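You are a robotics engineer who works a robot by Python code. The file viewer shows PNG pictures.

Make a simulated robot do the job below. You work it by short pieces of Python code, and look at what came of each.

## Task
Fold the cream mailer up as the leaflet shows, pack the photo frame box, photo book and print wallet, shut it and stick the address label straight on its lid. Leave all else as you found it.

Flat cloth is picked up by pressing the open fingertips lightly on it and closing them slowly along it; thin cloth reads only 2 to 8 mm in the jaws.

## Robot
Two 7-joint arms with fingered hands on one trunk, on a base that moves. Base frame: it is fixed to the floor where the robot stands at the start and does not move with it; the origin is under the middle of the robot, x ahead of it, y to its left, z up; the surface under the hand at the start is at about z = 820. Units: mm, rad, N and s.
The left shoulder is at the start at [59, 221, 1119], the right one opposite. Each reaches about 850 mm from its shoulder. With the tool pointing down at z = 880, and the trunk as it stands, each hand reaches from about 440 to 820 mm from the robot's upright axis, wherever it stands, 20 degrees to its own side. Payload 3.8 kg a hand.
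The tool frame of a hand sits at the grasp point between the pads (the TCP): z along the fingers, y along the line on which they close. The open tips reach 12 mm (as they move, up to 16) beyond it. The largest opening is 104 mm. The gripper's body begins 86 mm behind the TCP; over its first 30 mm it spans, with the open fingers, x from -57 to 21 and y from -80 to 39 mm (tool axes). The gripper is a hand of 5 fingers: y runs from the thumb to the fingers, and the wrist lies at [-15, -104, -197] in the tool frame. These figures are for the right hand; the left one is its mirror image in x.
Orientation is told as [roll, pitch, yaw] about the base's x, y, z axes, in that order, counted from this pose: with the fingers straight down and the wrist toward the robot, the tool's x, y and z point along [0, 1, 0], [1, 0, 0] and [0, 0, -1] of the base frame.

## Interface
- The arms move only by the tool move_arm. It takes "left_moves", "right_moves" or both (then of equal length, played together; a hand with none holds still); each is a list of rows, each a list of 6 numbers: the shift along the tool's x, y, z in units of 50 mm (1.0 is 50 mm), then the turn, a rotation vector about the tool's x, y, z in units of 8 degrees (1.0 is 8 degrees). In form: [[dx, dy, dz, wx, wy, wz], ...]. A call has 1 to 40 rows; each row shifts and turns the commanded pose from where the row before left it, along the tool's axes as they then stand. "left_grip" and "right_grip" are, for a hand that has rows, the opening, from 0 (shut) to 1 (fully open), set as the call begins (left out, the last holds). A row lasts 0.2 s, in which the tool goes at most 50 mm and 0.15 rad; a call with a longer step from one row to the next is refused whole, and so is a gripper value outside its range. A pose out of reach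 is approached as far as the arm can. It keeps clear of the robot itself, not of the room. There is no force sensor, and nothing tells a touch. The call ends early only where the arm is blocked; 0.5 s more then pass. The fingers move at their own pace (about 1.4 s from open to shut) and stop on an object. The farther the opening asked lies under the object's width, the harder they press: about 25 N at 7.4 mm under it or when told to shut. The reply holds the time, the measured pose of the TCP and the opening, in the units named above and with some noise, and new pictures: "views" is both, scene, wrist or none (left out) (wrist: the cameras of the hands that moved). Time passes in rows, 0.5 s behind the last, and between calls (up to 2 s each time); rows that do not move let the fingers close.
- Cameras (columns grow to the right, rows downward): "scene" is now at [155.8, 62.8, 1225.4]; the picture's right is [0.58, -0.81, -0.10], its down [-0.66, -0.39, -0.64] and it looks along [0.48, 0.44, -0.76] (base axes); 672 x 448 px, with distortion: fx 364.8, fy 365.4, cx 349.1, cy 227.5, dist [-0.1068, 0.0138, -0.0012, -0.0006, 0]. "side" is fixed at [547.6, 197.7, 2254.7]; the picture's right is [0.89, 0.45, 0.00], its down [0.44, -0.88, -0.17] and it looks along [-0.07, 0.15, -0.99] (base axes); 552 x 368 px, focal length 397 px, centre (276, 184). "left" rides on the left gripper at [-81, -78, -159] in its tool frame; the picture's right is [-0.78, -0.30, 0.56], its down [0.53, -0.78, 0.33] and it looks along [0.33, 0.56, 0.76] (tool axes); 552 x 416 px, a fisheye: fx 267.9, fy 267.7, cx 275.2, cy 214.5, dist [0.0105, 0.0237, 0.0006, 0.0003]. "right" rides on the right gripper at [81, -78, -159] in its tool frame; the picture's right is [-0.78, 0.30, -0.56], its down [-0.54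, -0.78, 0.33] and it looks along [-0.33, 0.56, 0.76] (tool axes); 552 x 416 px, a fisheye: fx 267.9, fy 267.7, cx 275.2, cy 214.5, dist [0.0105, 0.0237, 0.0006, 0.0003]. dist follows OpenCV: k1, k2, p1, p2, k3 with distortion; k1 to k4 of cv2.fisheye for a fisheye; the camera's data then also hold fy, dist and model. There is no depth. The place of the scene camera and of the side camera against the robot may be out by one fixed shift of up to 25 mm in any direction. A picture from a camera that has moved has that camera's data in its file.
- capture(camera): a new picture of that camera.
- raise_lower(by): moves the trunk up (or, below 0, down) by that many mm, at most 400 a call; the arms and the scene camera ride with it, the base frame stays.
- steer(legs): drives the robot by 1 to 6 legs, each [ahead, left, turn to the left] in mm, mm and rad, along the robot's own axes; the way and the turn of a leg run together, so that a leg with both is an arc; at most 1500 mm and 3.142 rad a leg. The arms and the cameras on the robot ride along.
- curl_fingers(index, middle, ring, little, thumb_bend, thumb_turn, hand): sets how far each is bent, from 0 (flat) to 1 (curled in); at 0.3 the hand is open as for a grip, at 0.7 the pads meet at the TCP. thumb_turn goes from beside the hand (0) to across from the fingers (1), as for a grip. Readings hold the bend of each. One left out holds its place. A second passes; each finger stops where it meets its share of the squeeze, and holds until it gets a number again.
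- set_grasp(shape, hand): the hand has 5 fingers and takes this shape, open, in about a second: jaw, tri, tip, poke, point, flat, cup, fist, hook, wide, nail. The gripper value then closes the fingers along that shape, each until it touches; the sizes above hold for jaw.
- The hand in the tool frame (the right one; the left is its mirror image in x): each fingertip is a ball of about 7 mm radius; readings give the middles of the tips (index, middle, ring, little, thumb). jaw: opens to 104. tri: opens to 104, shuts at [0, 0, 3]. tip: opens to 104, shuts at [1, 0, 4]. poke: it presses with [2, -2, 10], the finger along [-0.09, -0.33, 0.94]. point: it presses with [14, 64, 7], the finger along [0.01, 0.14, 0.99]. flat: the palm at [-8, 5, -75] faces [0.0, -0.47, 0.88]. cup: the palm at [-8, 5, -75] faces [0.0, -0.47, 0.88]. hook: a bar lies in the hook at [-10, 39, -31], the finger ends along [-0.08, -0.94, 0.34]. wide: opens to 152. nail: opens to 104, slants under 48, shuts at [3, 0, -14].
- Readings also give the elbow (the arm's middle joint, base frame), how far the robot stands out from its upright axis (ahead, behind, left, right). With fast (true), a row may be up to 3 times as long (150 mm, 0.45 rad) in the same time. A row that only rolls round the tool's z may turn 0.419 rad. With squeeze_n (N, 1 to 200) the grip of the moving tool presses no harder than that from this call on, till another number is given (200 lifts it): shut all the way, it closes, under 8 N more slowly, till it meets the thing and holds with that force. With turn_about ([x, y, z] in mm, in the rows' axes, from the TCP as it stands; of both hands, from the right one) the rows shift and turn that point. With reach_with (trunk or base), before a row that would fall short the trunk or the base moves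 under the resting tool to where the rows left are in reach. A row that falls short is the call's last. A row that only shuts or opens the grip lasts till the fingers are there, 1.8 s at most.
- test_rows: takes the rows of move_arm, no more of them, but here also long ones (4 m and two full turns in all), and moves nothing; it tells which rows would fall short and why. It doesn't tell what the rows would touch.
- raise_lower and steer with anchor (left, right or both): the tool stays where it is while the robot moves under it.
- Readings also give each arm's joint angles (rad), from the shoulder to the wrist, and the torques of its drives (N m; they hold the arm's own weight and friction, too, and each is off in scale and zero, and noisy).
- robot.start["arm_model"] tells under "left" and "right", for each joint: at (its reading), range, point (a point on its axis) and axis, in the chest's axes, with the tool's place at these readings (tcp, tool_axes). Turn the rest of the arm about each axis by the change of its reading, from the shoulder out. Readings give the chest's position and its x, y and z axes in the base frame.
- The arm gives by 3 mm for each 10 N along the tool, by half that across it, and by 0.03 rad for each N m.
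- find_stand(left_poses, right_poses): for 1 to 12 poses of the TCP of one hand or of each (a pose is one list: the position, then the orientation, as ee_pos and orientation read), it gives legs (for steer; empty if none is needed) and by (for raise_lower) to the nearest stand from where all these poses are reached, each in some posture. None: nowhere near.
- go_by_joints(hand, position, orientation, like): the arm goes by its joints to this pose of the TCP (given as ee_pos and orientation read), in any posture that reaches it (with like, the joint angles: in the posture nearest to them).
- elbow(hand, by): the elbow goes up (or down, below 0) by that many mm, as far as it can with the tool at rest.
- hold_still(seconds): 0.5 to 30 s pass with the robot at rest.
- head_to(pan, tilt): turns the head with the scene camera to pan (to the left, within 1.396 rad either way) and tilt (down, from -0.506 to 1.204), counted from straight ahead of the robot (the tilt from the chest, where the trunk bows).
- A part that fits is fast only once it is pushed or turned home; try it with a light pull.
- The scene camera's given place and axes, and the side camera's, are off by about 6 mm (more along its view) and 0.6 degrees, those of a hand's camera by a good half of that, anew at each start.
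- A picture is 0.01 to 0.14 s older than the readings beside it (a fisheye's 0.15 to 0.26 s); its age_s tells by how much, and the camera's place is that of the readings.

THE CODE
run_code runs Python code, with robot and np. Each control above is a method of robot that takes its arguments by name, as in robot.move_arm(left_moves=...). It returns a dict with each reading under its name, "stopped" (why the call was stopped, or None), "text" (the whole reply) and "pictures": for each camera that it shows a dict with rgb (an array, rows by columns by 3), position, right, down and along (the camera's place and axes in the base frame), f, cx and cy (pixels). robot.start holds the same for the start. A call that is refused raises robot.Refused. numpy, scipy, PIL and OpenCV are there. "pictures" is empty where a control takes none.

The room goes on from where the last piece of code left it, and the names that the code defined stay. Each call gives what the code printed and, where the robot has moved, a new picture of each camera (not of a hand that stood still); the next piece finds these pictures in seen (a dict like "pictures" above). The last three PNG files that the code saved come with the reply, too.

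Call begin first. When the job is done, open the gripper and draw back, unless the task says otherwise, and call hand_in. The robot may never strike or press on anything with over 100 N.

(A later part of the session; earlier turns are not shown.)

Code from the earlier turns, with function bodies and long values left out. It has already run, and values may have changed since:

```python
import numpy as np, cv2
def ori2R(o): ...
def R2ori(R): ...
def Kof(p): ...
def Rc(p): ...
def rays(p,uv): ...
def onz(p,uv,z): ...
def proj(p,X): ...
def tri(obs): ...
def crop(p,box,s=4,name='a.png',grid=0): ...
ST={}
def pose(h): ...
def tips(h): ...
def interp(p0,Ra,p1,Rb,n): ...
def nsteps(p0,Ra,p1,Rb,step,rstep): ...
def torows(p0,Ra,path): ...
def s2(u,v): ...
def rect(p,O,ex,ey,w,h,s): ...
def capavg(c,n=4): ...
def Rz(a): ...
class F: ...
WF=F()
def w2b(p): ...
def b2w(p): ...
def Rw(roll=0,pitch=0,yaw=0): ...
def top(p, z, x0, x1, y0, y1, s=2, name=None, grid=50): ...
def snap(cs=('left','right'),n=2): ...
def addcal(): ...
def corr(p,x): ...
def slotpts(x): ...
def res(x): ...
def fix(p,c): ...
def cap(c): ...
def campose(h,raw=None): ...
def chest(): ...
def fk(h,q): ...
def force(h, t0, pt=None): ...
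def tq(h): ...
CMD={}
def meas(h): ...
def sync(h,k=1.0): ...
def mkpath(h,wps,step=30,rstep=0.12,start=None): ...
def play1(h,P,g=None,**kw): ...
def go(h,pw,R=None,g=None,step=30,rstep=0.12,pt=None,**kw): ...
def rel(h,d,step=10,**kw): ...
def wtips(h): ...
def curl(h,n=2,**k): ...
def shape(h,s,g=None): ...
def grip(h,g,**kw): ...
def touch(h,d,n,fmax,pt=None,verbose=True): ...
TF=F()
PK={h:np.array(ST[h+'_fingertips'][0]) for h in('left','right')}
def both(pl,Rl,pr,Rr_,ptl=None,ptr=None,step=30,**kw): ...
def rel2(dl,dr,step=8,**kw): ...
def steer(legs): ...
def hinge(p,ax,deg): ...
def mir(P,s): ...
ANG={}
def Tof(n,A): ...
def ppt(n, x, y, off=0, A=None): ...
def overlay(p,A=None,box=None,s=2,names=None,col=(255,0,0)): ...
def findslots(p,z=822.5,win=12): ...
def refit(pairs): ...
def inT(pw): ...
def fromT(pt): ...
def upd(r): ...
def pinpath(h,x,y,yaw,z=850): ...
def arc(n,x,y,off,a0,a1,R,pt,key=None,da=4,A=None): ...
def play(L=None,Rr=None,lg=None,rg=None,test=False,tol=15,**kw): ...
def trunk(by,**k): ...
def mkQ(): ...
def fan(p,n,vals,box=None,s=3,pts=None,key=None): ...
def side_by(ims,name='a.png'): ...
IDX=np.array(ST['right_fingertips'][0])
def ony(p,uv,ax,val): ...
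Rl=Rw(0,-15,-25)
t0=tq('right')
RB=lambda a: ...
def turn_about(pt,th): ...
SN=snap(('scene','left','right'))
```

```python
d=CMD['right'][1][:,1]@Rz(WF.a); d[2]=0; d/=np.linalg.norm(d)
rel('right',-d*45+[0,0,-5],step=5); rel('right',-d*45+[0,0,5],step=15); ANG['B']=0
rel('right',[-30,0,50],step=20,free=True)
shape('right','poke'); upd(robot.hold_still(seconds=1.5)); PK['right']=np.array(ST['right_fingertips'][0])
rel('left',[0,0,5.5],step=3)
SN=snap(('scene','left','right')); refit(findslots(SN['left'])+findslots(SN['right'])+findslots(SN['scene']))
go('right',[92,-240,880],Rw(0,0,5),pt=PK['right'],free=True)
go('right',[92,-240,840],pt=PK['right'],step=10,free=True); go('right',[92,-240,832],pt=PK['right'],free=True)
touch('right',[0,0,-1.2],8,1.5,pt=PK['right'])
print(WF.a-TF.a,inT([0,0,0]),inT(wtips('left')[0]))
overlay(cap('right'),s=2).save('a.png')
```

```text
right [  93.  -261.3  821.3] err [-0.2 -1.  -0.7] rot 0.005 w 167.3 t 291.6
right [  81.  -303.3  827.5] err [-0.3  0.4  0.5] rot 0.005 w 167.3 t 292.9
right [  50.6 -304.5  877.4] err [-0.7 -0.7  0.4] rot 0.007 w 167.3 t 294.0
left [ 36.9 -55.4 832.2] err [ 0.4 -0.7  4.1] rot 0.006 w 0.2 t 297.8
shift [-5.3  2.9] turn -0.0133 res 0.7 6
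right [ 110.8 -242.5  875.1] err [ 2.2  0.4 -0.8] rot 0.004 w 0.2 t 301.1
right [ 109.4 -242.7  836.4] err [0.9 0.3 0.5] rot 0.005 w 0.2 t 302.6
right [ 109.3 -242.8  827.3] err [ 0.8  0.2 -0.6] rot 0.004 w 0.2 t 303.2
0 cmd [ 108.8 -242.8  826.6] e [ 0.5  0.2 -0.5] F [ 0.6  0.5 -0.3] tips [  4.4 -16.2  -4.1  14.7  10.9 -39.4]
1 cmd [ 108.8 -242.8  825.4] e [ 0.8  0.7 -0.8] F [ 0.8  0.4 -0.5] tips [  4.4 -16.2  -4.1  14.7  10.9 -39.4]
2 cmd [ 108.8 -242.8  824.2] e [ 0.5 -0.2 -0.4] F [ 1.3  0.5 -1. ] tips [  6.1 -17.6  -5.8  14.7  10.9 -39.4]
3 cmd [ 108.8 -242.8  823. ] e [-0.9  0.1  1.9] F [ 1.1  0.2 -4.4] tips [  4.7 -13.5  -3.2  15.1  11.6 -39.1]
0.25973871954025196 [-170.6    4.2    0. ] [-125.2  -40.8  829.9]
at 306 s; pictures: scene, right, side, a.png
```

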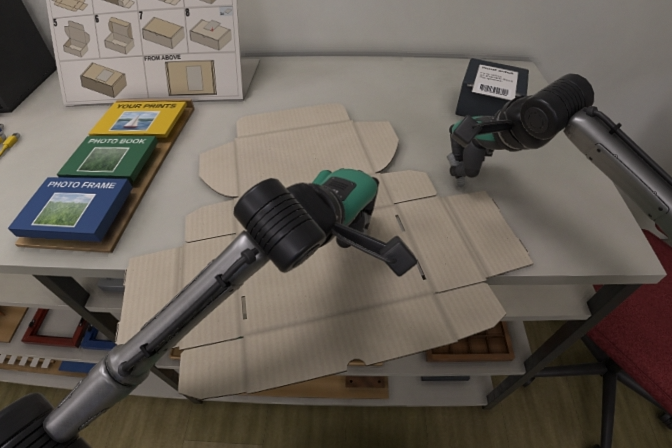

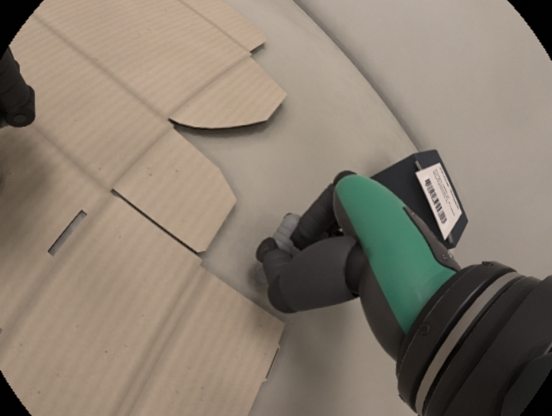

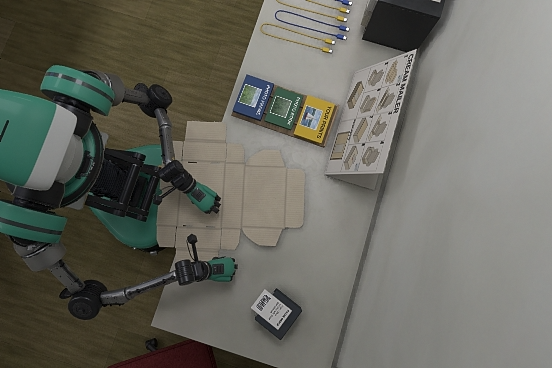

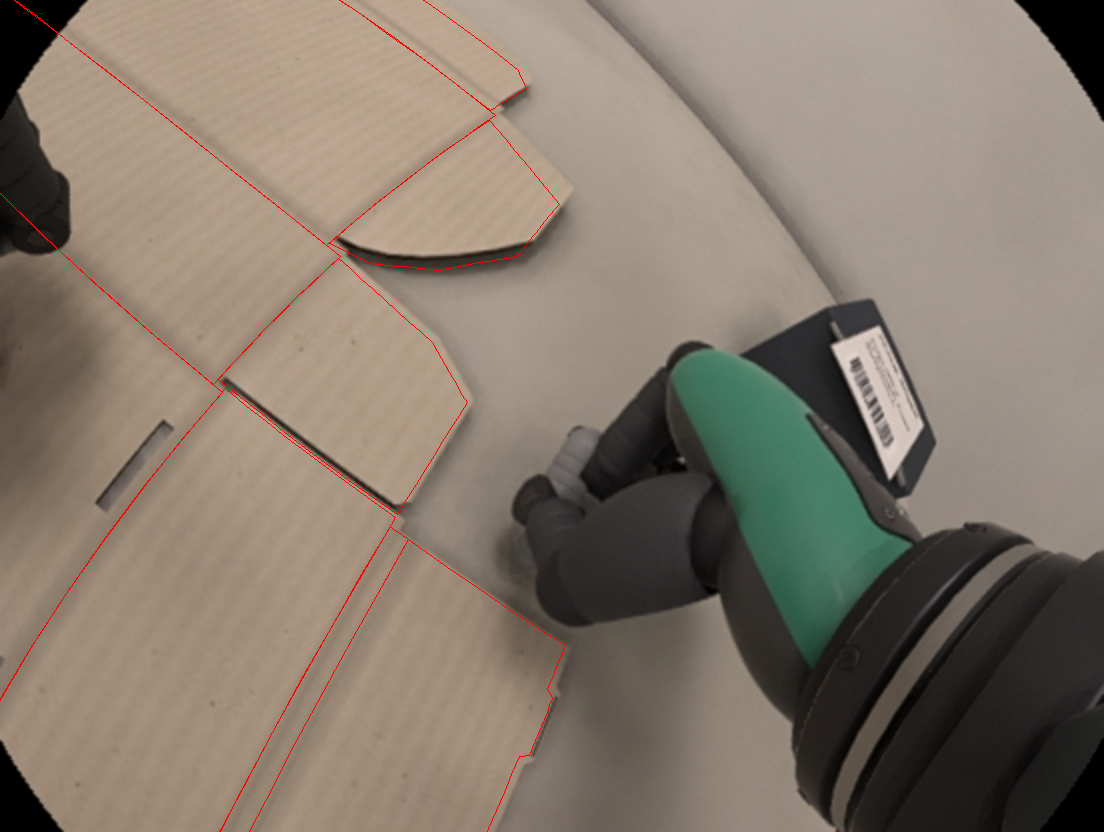

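```python
rel('right',[0,0,0.8]); 
pin=wtips('left')[0]; tp=wtips('right')[0]; print(pin,tp)
c0=b2w(CMD['right'][0]); off=c0-tp
st=np.array([79.5,-240,tp[2]])
path=mkpath('right',[(w2b(st+off),None)],step=4)
for th in np.linspace(0,-0.26,14)[1:]:
    q=pin+Rz(th)@(st-pin); q[2]=st[2]; path.append((w2b(q+off),CMD['right'][1]))
play(None,path)
rel('right',[5,0,40],step=15)
turn_about(pin,-0.26)
shape('right','jaw',1.0)
SN=snap(('scene','left','right'))
fs=findslots(SN['left'],win=16)+findslots(SN['right'],win=16)+findslots(SN['scene'],win=16); refit(fs)
print(WF.a-TF.a,inT([0,0,0]),wtips('left')[0])
overlay(SN['right'],s=2).save('a.png')
```

```text
right [ 108.3 -242.5  825.4] err [-0.6  0.3  1.6] rot 0.004 w 0.2 t 306.6
[ 31.6 -55.6 830.2] [  94.7 -239.   827.9]
right [  46.8 -250.1  827.9] err [ 2.1 -0.1  4.1] rot 0.009 w 0.2 t 310.3
right [  49.7 -249.7  863.4] err [ 0.   0.2 -0.4] rot 0.002 w 0.2 t 311.4
shift [-7.5 -2.2] turn 0.0980 res 0.3 2
0.09777079284957202 [-164.8   12.     0. ] [ 34.2 -56.7 830.9]
at 314 s; pictures: scene, right, side, a.png
```

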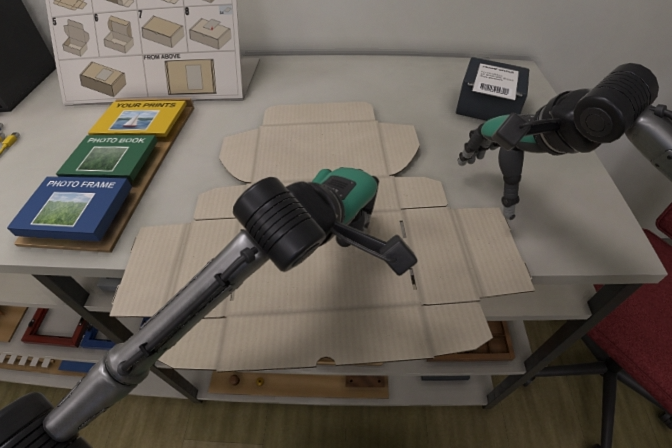

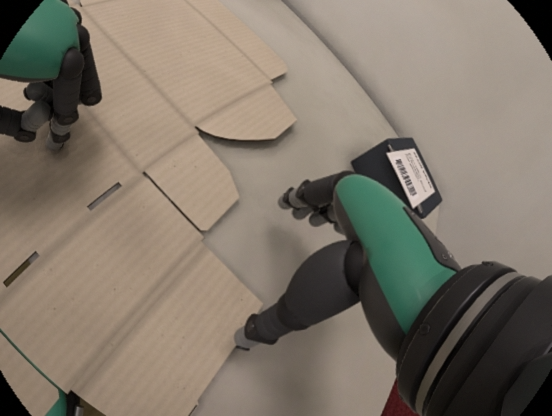

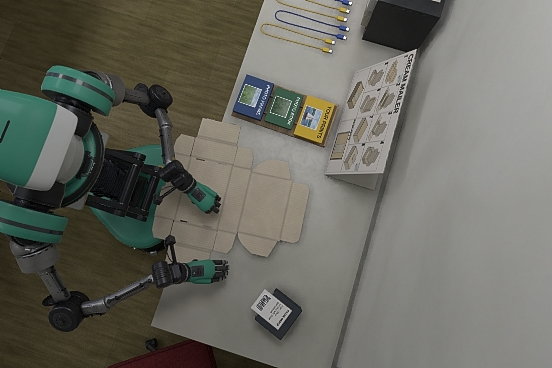

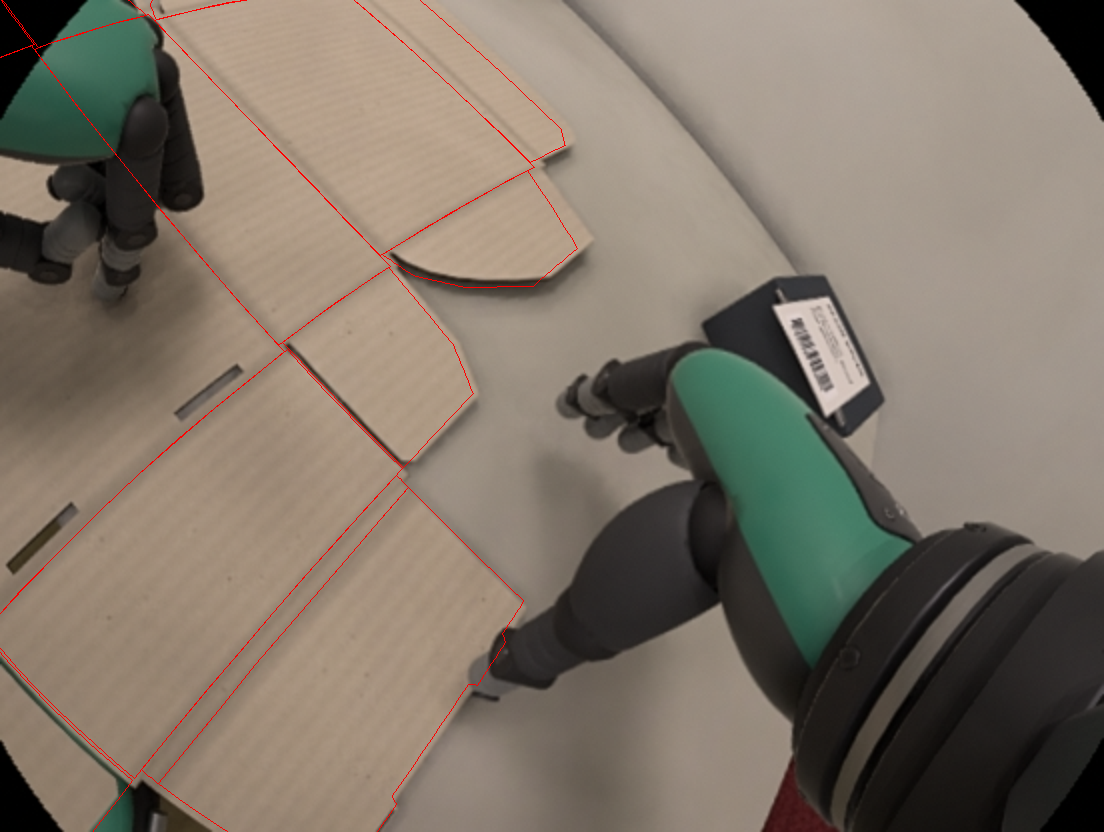

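```python
rel('left',[0,0,50],step=15); sync('left')
shape('right','poke'); upd(robot.hold_still(seconds=1)); PK['right']=np.array(ST['right_fingertips'][0]); print(PK)
Rl,Rr_=Rw(0,0,-55),Rw(0,0,45)
both([-98,235,875],Rl,[-98,-235,875],Rr_,PK['left'],PK['right'],free=True)
both([-96,235,819],Rl,[-96,-235,819],Rr_,PK['left'],PK['right'],step=15,free=True)
a=fromT([-222,243,819]); b=fromT([-222,-227,819]); print(a,b)
both(a,None,b,None,PK['left'],PK['right'],step=3)
rel2([-8,0,0],[-8,0,0]); rel2([0,0,60],[0,0,60],step=20,free=True)
WF.o=np.array([-140,8,0.])@Rz(TF.a).T+TF.o; WF.a=TF.a
def locate(cs=('scene','left','right'),win=14):
    SN=snap(cs); fs=[]
    for c in cs: fs+=findslots(SN[c],win=win)
    if len(set(f[0] for f in fs))>=2: refit(fs)
    else: print('too few slots',fs)
    print('T',inT([0,0,0]),'%.3f'%(WF.a-TF.a)); return SN
SN=locate()
overlay(SN['scene'],box=(100,30,600,420),s=2).save('a.png')
```

```text
left [ 43.1 -55.6 878. ] err [-1.5  1.  -0.1] rot 0.003 w 0.2 t 314.9
{'left': array([-2. ,  0.8,  2.9]), 'right': array([2.6, 0.5, 3.3])}
left [-96.6 236.1 878.2] err [ 0.2 -0.7  0.3] rot 0.003 w 0.2 t 320.8
right [ -93.1 -237.9  876.4] err [ 3.4 -0.7 -1.9] rot 0.010 w 0.1 t 320.8
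left [-95.  236.3 820.5] err [-0.2 -0.5 -1.4] rot 0.001 w 0.2 t 322.6
right [ -95.2 -237.2  823.1] err [-0.7  0.   0.8] rot 0.002 w 0.1 t 322.6
[-34.3 235.5 819. ] [ -80.2 -232.3  819. ]
left [-33.  237.2 821.5] err [ 0.1 -0.1 -0.4] rot 0.003 w 0.2 t 327.3
right [ -80.9 -234.9  822.1] err [-2.2 -0.4 -0.2] rot 0.001 w 0.1 t 327.3
left [-39.8 235.9 820.8] err [ 1.4 -1.4 -1.1] rot 0.001 w 0.2 t 328.2
right [ -87.8 -234.9  822.8] err [-1.  -0.5  0.5] rot 0.002 w 0.1 t 328.2
left [-39.  237.6 880.9] err [ 2.2  0.3 -1. ] rot 0.002 w 0.2 t 329.5
right [ -88.4 -233.6  883.1] err [-1.6  0.8  0.8] rot 0.001 w 0.1 t 329.5
shift [-0.8  9.4] turn -0.0051 res 1.5 8
T [-140.8   17.4    0. ] -0.005
at 330 s; pictures: scene, right, left, side, a.png
```

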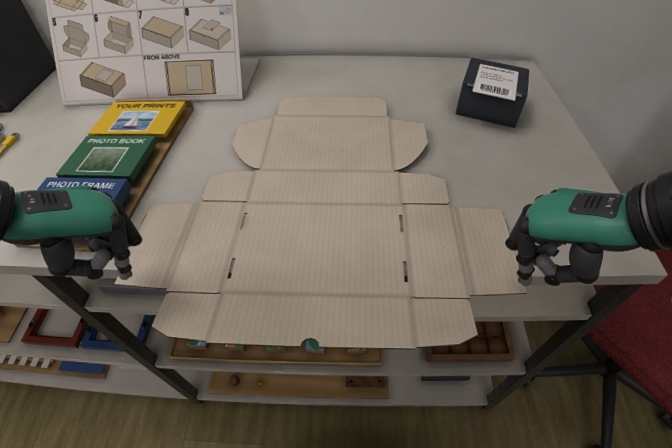

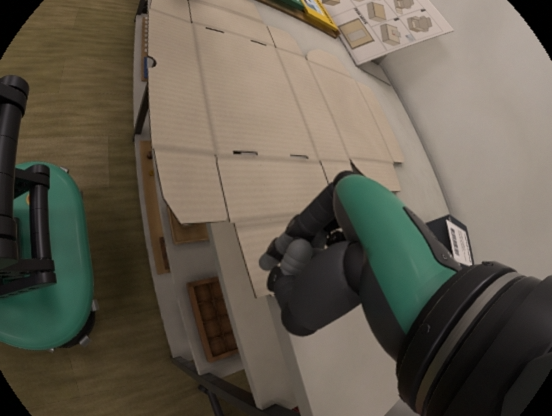

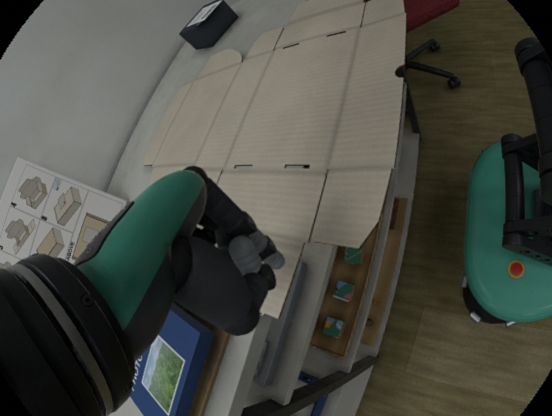

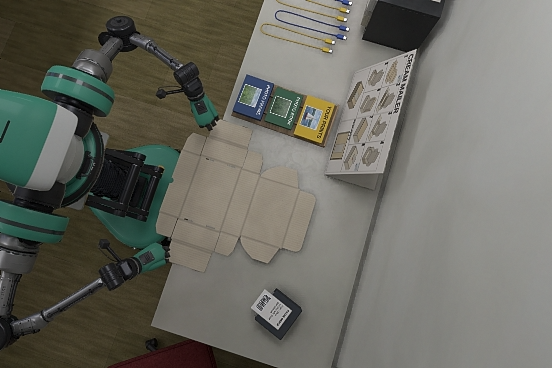

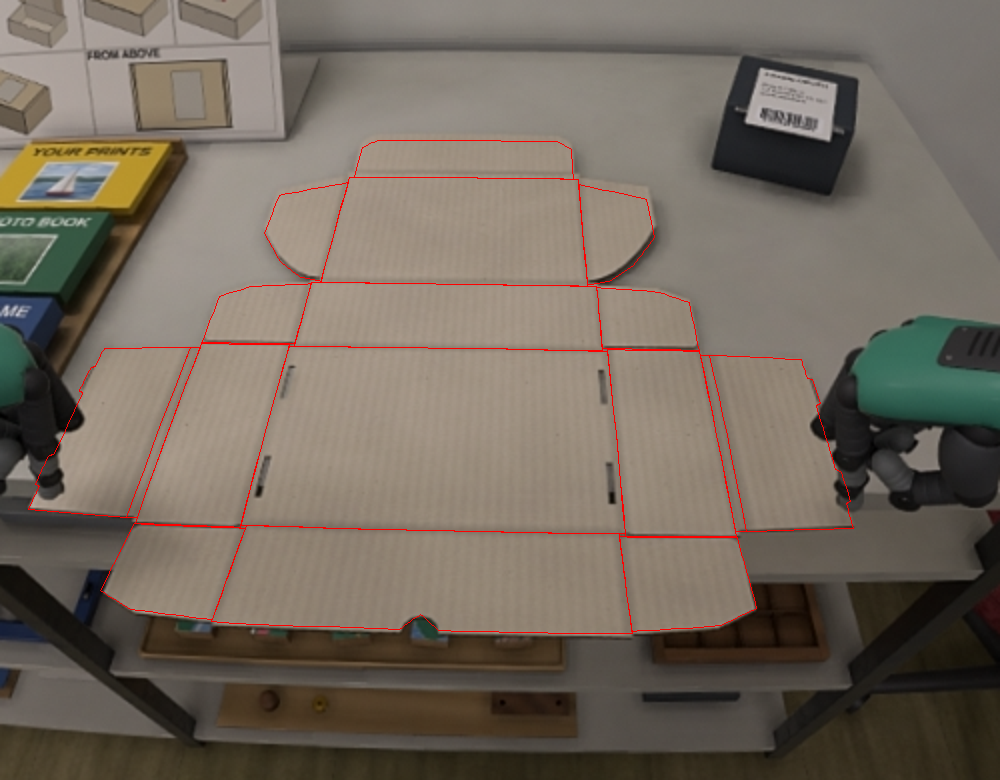

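```python
go('right',[20,-280,900],Rw(0,0,50),free=True)
shape('right','jaw',1.0); shape('right','flat'); upd(robot.hold_still(seconds=1))
curl('right',n=3,thumb_bend=0.0,thumb_turn=0.0); print(ST['right_bend'],ST['right_fingertips'])
IDX=np.array(ST['right_fingertips'][0])
Rb=Rw(0,-6,65); dv=np.array([np.cos(np.radians(65)),np.sin(np.radians(65)),0])
E=np.array([215,-95,834]); S0=E-dv*125
Q=mkpath('right',[(w2b(S0+[0,0,40])-Rb@IDX,Rb),(w2b(S0)-Rb@IDX,Rb,15)])
RB=lambda a:Rw(0,-6,np.interp(a,[15,45,75],[65,78,92]))
Q2=mkpath('right',[(w2b(E)-Rb@IDX,Rb)],start=Q[-1])+arc('B',215,-95,-8,8,120,RB,IDX)
Rl=Rw(0,0,-80)
P=mkpath('left',[(w2b([-90,120,880])-Rl@PK['left'],Rl),(w2b([-133,10,860])-Rl@PK['left'],Rl)])
ok=play(P,test=True),play(None,Q+Q2,test=True); print(ok)
if all(ok):
    play(P,Q,free=True); print(wtips('right'))
    go('left',[-133,10,843],pt=PK['left'],step=8)
    go('left',[-131,10,818],pt=PK['left'],step=3)
```

```text
right [  20.  -279.7  899.7] err [-0.   0.3 -0.3] rot 0.009 w 0.1 t 331.4
[0.01, 0.0, 0.01, 0.02, 0.0, 0.07] [[11.7, 93.7, -21.6], [-11.2, 106.6, -20.0], [-31.3, 95.0, -20.2], [-55.1, 73.7, -33.1], [107.1, -45.7, -90.2]]
(True, True)
left [-131.9    9.   863.9] err [-0.7 -2.1  1. ] rot 0.006 w 0.2 t 341.1
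right [ 134.9 -296.4  802.1] err [ 0.5 -0.7 -0.6] rot 0.004 w 167.4 t 341.1
[[ 162.6 -208.9  833.1]
 [ 188.9 -206.8  832.9]
 [ 202.5 -226.3  832.9]
 [ 214.4 -256.4  843.7]
 [  14.5 -300.5  886.9]]
left [-132.2   11.   846.9] err [-1.  -0.2  1. ] rot 0.003 w 0.2 t 342.2
left [-129.1   11.   819.9] err [ 0.1 -0.2 -1. ] rot 0.003 w 0.2 t 344.5
at 344 s; pictures: scene, right, left, side
```

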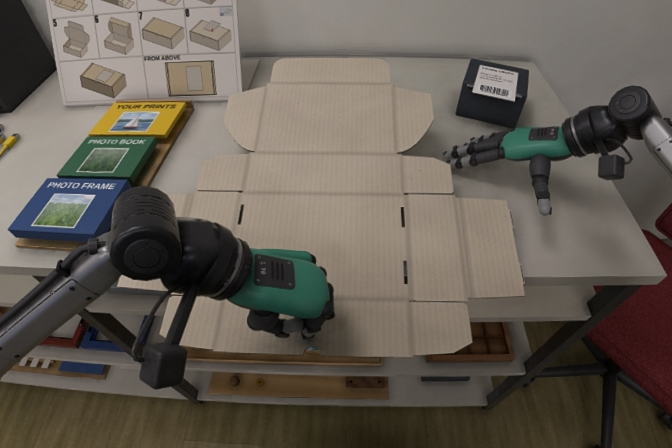

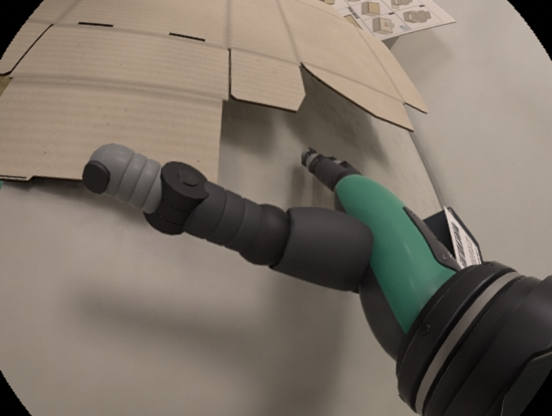

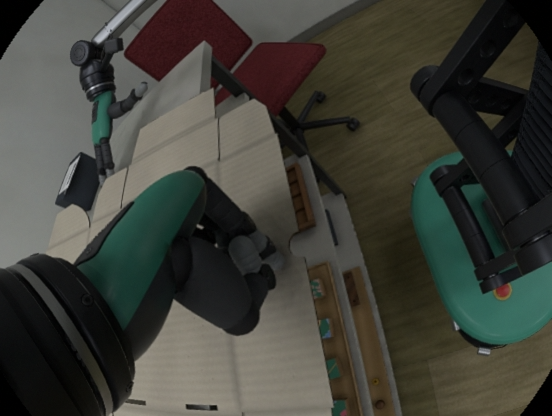

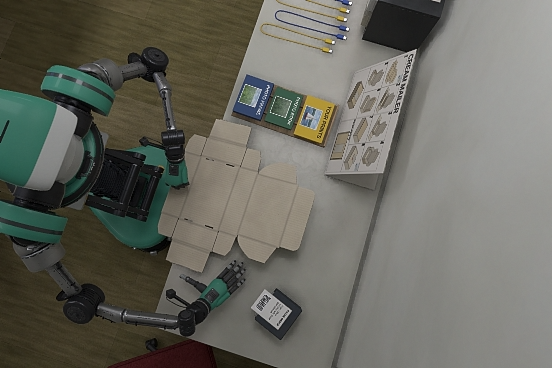

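```python
b=cap('right')
print(ony(b,(297,110),1,-194),ony(b,(372,113),1,-175),ony(b,(413,131),1,-175),ony(b,(303,63),1,-112),ony(b,(222,99),1,-194))
go('right',E-dv*50,pt=IDX,step=8); a=cap('right'); a2=cap('left')
go('right',E-dv*5,pt=IDX,step=6); b=cap('right'); b2=cap('left')
print(wtips('right'))
side_by([crop(a,(50,20,450,280),2,None),crop(b,(50,20,450,280),2,None)])
```

```text
[ 128.3 -194.   865.2] [ 204.4 -175.   891. ] [ 266.8 -175.   904.3] [ 150.8 -112.   869.3] [  73.5 -194.   847. ]
right [ 166.3 -228.5  804. ] err [ 0.2 -0.8  1.2] rot 0.003 w 168.0 t 347.0
right [ 185.  -186.2  805.3] err [-0.   0.7  2.5] rot 0.005 w 168.1 t 349.2
[[ 213.1  -96.7  838.7]
 [ 239.2  -96.7  836.1]
 [ 254.9 -114.8  837.4]
 [ 264.6 -146.3  847. ]
 [  64.5 -190.   889.8]]
at 349 s; pictures: scene, right, side, a.png
```

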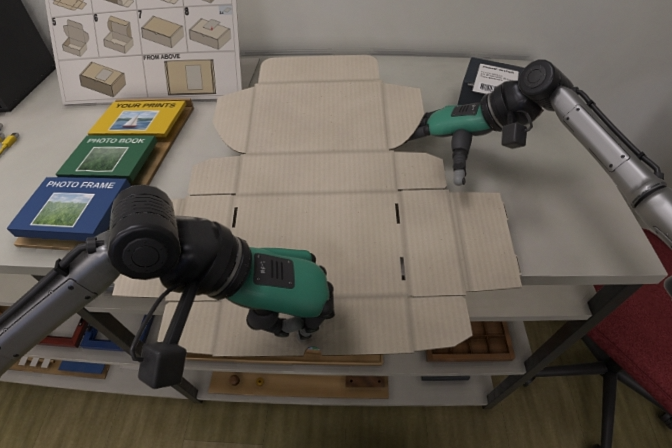

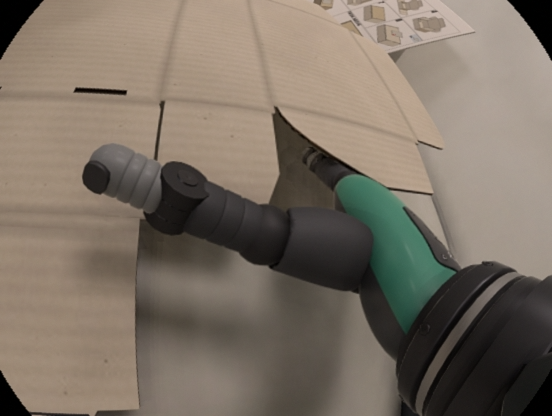

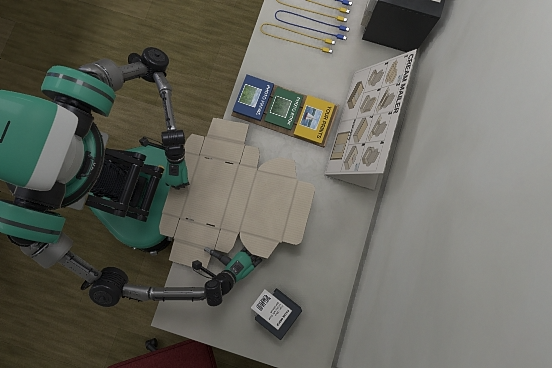

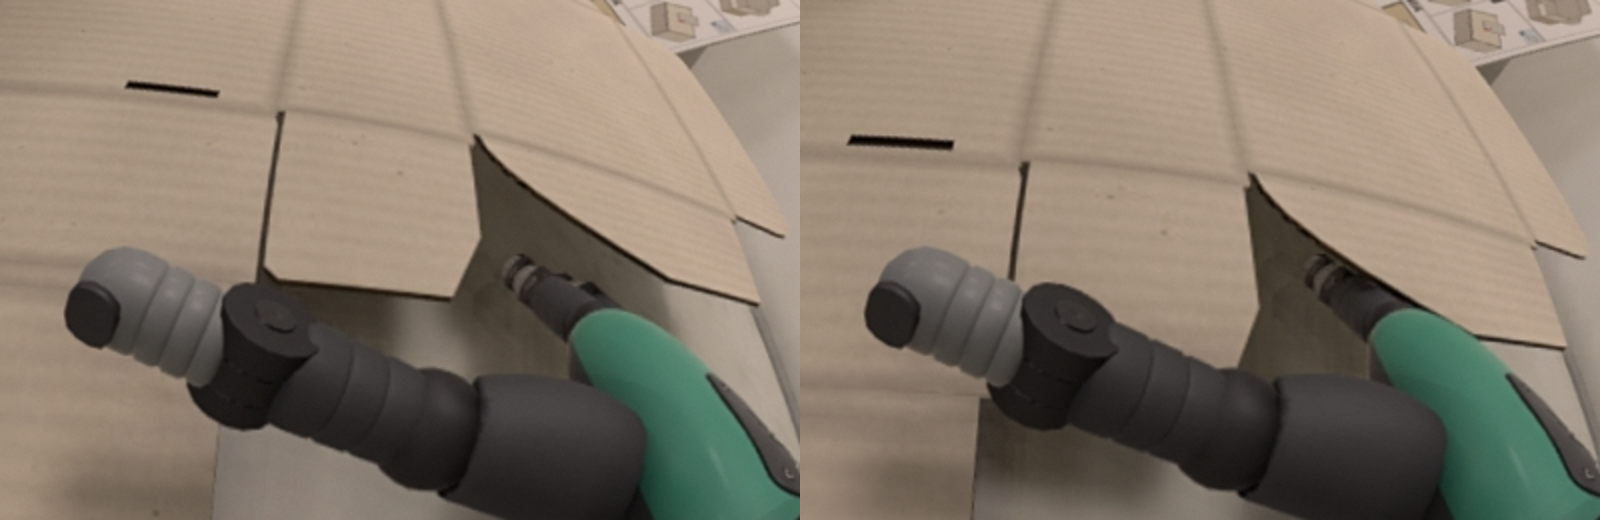

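```python
go('left',[-133,10,850],pt=PK['left'],step=4)
go('left',[-80,20,890],pt=PK['left'],step=20)
shape('left','jaw',1.0)
go('left',[8,-10,865],Rw(0,0,-85),free=True)
go('left',[8,-10,838],step=6,free=True)
t0l=tq('left'); go('left',[8,-10,827],step=3); print(force('left',t0l),wtips('left'))
SN=locate(win=20)
ANG['B']=15
overlay(SN['right'],s=2).save('a.png')
```

```text
left [-131.4   11.4  853.8] err [-0.2  0.3  0.9] rot 0.003 w 0.2 t 351.4
left [-79.3  21.3 893.6] err [-1.2  0.2  0.7] rot 0.003 w 0.2 t 352.7
left [  6.9 -11.9 863.8] err [-1.1 -1.9 -1.2] rot 0.004 w 99.0 t 355.7
left [  7.9  -9.8 838.8] err [-0.1  0.2  0.8] rot 0.007 w 98.2 t 357.2
left [  8.6  -8.7 833.9] err [0.6 1.3 6.9] rot 0.021 w 103.5 t 358.2
[ 0.1 -0.2 -8.9] [[  7.6 -67.3 832.8]
 [ 24.4 -67.  831.7]
 [ 41.9 -66.2 835.3]
 [ 56.2 -58.5 852.1]
 [  3.9  50.1 832.1]]
too few slots [((41.7, 116.6), (np.float64(28.53333333333334), np.float64(133.94780439121757)))]
T [-140.8   17.4    0. ] -0.005
at 359 s; pictures: scene, left, side, a.png
```

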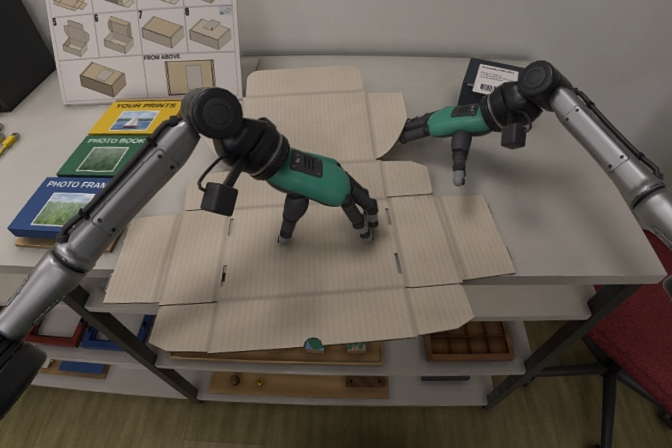

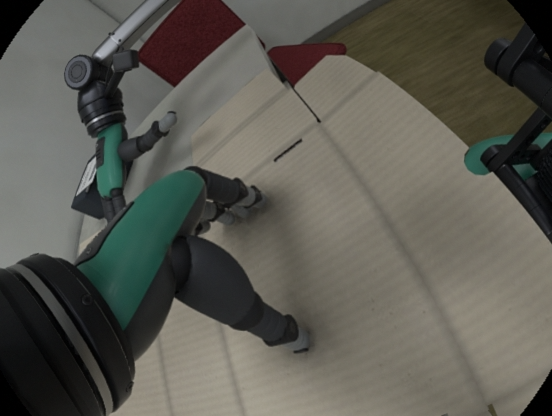

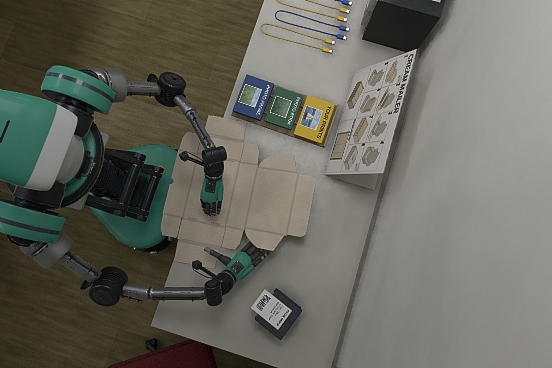

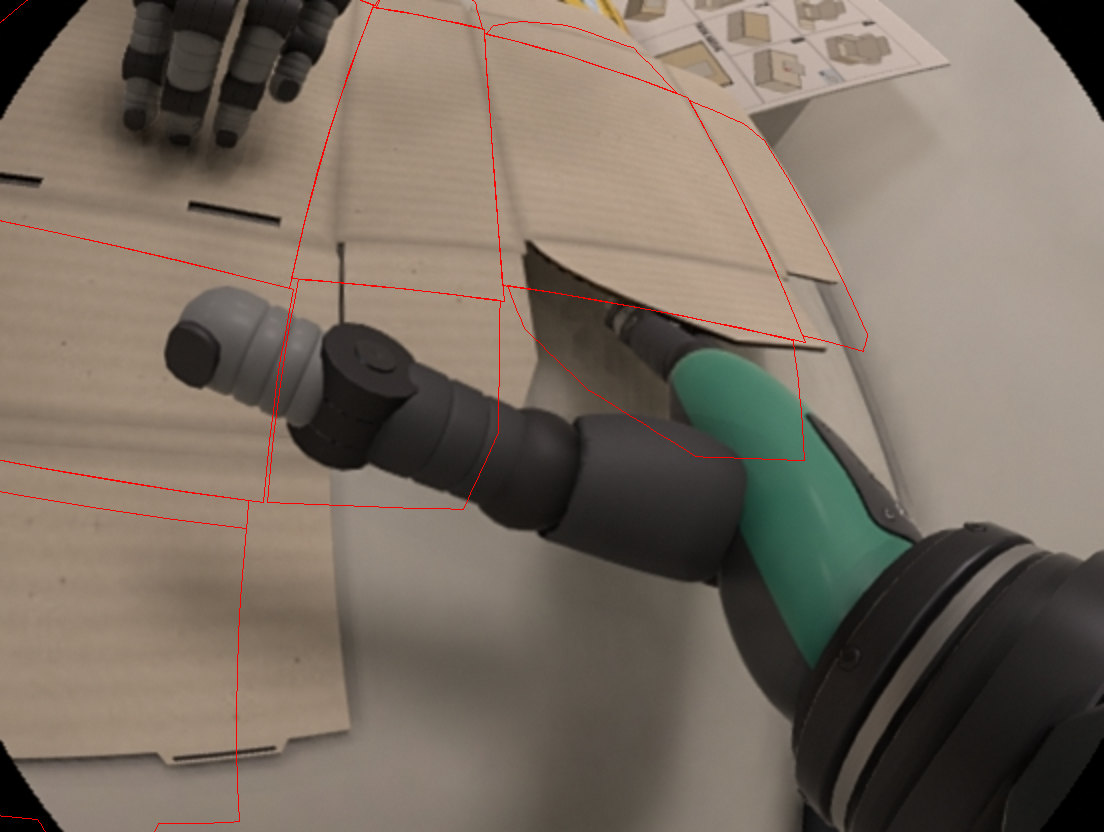

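```python
rel('left',[0,0,-4],step=2); print(force('left',t0l),wtips('left'))
SN=snap(('scene','left','right'))
SL=[(41.7,116.6),(-41.7,116.6),(41.7,-116.6),(-41.7,-116.6)]
def manual(p,uvs,z=822.5,pts=SL):
    q=b2w(onz(p,uvs,z)); print(q); refit([(a,b[:2]) for a,b in zip(pts,q)])
manual(SN['scene'],[(233,226),(223,274),(389,216),(398,263)])
SN=locate()
print(wtips('right'),wtips('left'))
ANG['B']=15; ANG['dR']=15
overlay(SN['right'],s=2).save('a.png')
```

```text
left [  7.7  -9.3 832. ] err [-0.3  0.7  9. ] rot 0.028 w 101.4 t 359.4
[ -0.8  -0.9 -15.7] [[  6.8 -67.8 831.2]
 [ 23.7 -67.5 830.2]
 [ 41.1 -66.7 833.9]
 [ 55.3 -58.8 850.7]
 [  2.9  49.5 829.9]]
[[  29.5  129.5  822.5]
 [ -53.   124.7  822.5]
 [  53.8  -99.5  822.5]
 [ -29.7 -107.7  822.5]]
shift [ 0.2 11.8] turn 0.1001 res 2.4 4
shift [-0.1  1.4] turn 0.0096 res 1.3 5
T [-140.8   30.5    0. ] 0.105
[[ 199.6 -134.   837.9]
 [ 224.4 -135.7  835.9]
 [ 238.  -155.5  837.2]
 [ 244.2 -187.9  846.7]
 [  40.6 -209.4  889.8]] [[ -2.  -81.3 831.9]
 [ 14.8 -82.8 830.9]
 [ 32.3 -83.9 834.6]
 [ 47.  -77.8 853.3]
 [  6.9  35.8 829.8]]
at 360 s; pictures: scene, left, side, a.png
```

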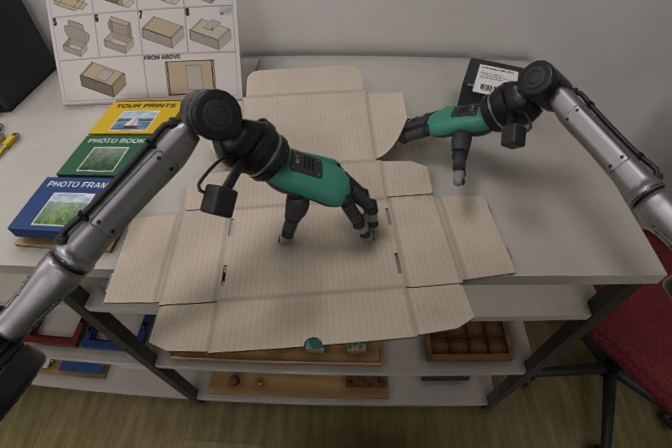

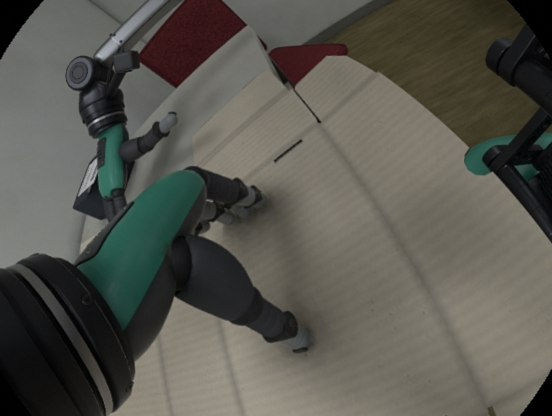

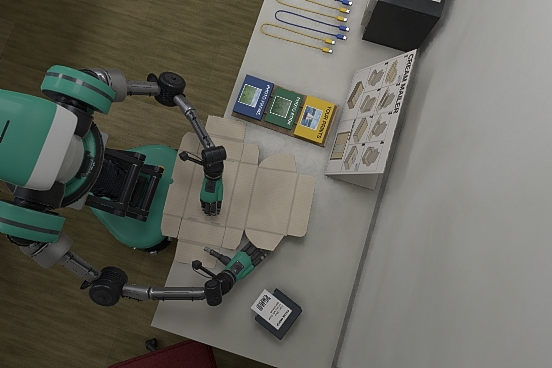

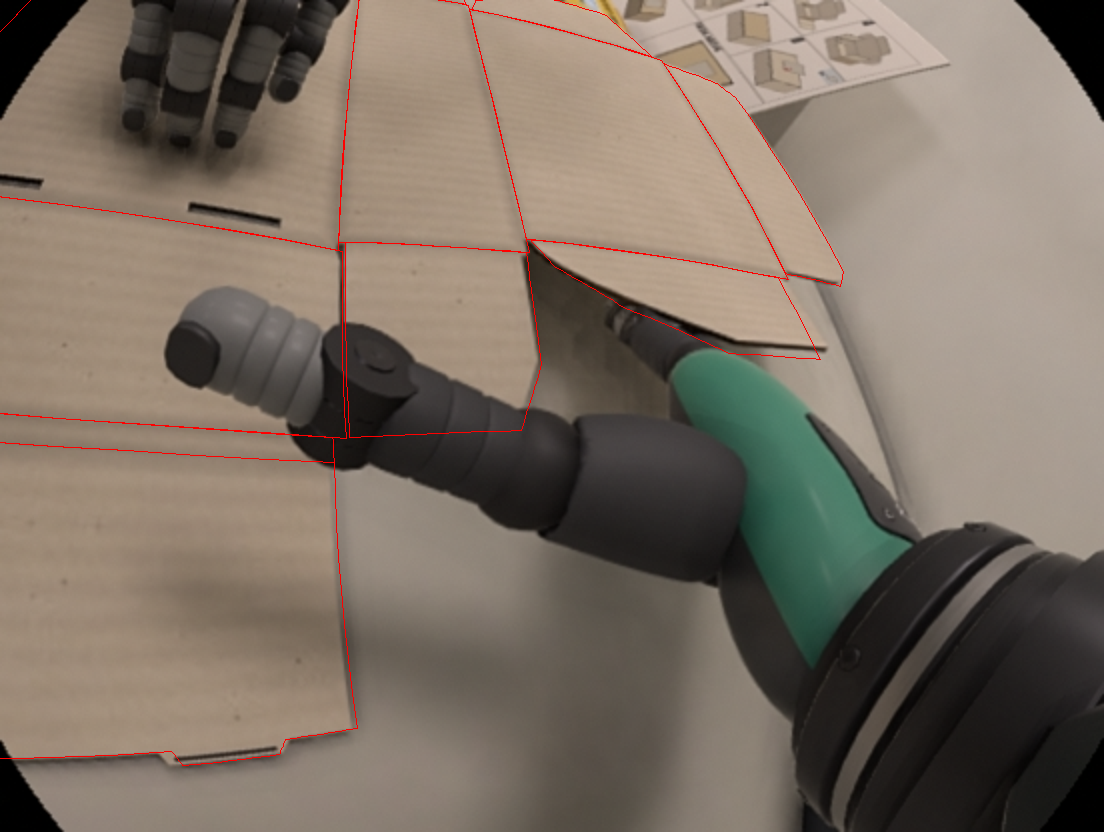

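```python
RB=lambda a:Rw(0,-15,np.interp(a,[20,45,75],[62,72,90]))
Q=mkpath('right',[(w2b(ppt('B',215,-100,-8,{'B':18}))-RB(20)@IDX,RB(20))],step=5,rstep=0.03)
Q2=arc('B',215,-100,-8,18,50,RB,IDX,da=2.5); Q3=arc('B',215,-100,-8,50,110,RB,IDX,da=2.5)
if play(None,Q+Q2+Q3,test=True):
    play(None,Q+Q2); print(wtips('right'),force('left',t0l))
    ANG['B']=45; ANG['lid']=10
    SN=snap(('scene','left','right'))
    side_by([overlay(SN['right'],s=1.6),overlay(SN['left'],s=1.6)])
```

```text
right [ 160.9 -185.2  878.1] err [-0.8 -0.1  2.5] rot 0.010 w 168.5 t 365.3
[[ 174.1  -99.5  924. ]
 [ 196.2  -92.7  923.3]
 [ 215.5 -108.6  924.5]
 [ 230.2 -139.1  930.3]
 [  39.4 -221.8  952.8]] [  0.7  -2.5 -16.4]
at 366 s; pictures: scene, right, left, side, a.png
```

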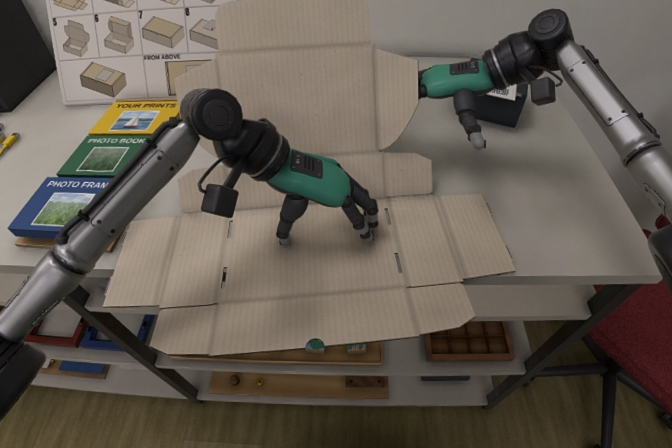

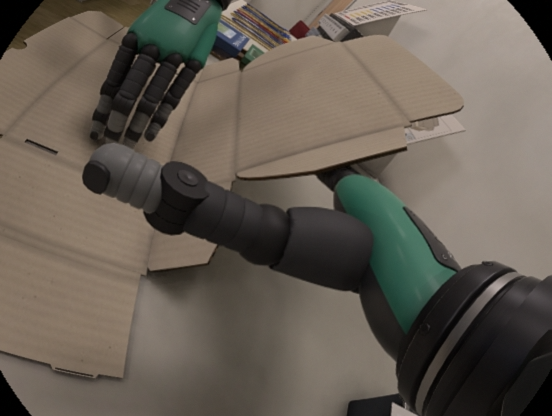

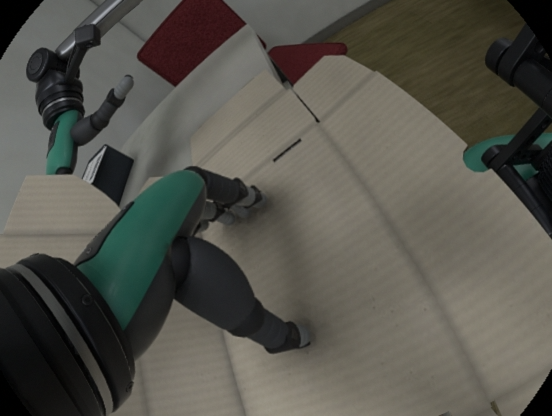

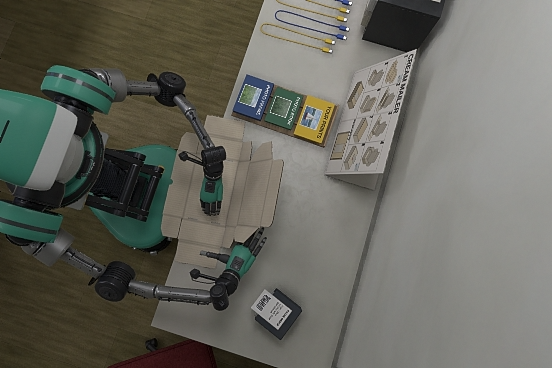

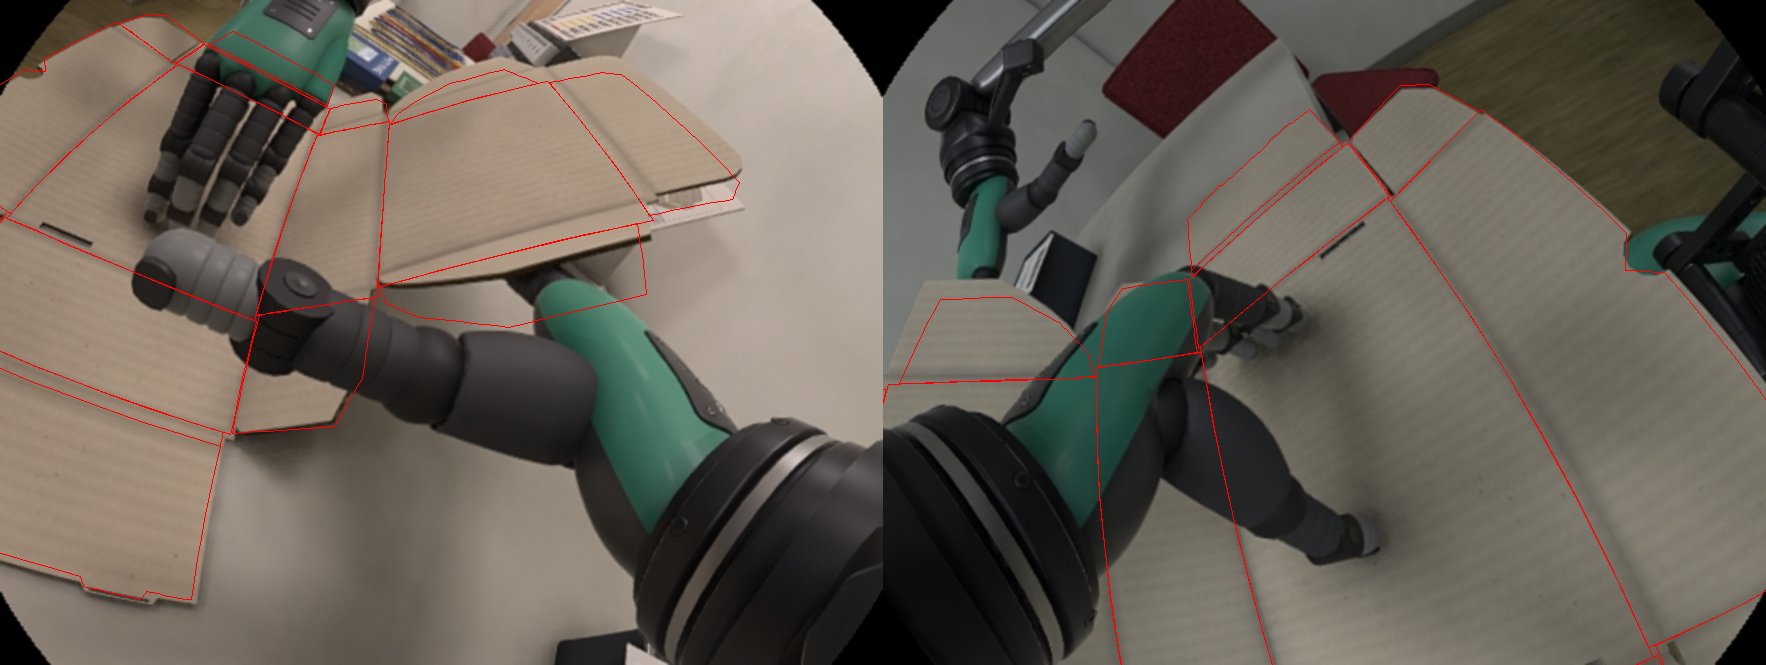

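```python
play(None,arc('B',215,-100,-8,50,85,RB,IDX,da=2.5)); print(wtips('right'),force('left',t0l))
ANG['B']=78; ANG['lid']=14; ANG['dR']=30
a=overlay(capavg('right',2),s=1.6)
play(None,arc('B',215,-100,-8,85,40,RB,IDX,da=3)); upd(robot.hold_still(seconds=1))
ANG['B']=52; ANG['lid']=0; ANG['dR']=20
b=overlay(capavg('right',2),s=1.6)
side_by([a,b])
```

```text
right [ 110.  -183.8  913.4] err [-0.1  1.1  1.9] rot 0.008 w 168.8 t 371.4
[[ 100.1  -98.2  959.4]
 [ 120.6  -85.3  958.5]
 [ 143.3  -95.7  959.6]
 [ 165.4 -121.4  965.3]
 [   2.3 -250.3  988.7]] [  0.1  -1.5 -15.6]
right [ 168.9 -182.2  859.6] err [-1.3  1.6  1.8] rot 0.007 w 168.1 t 375.6
at 377 s; pictures: scene, right, side, a.png
```

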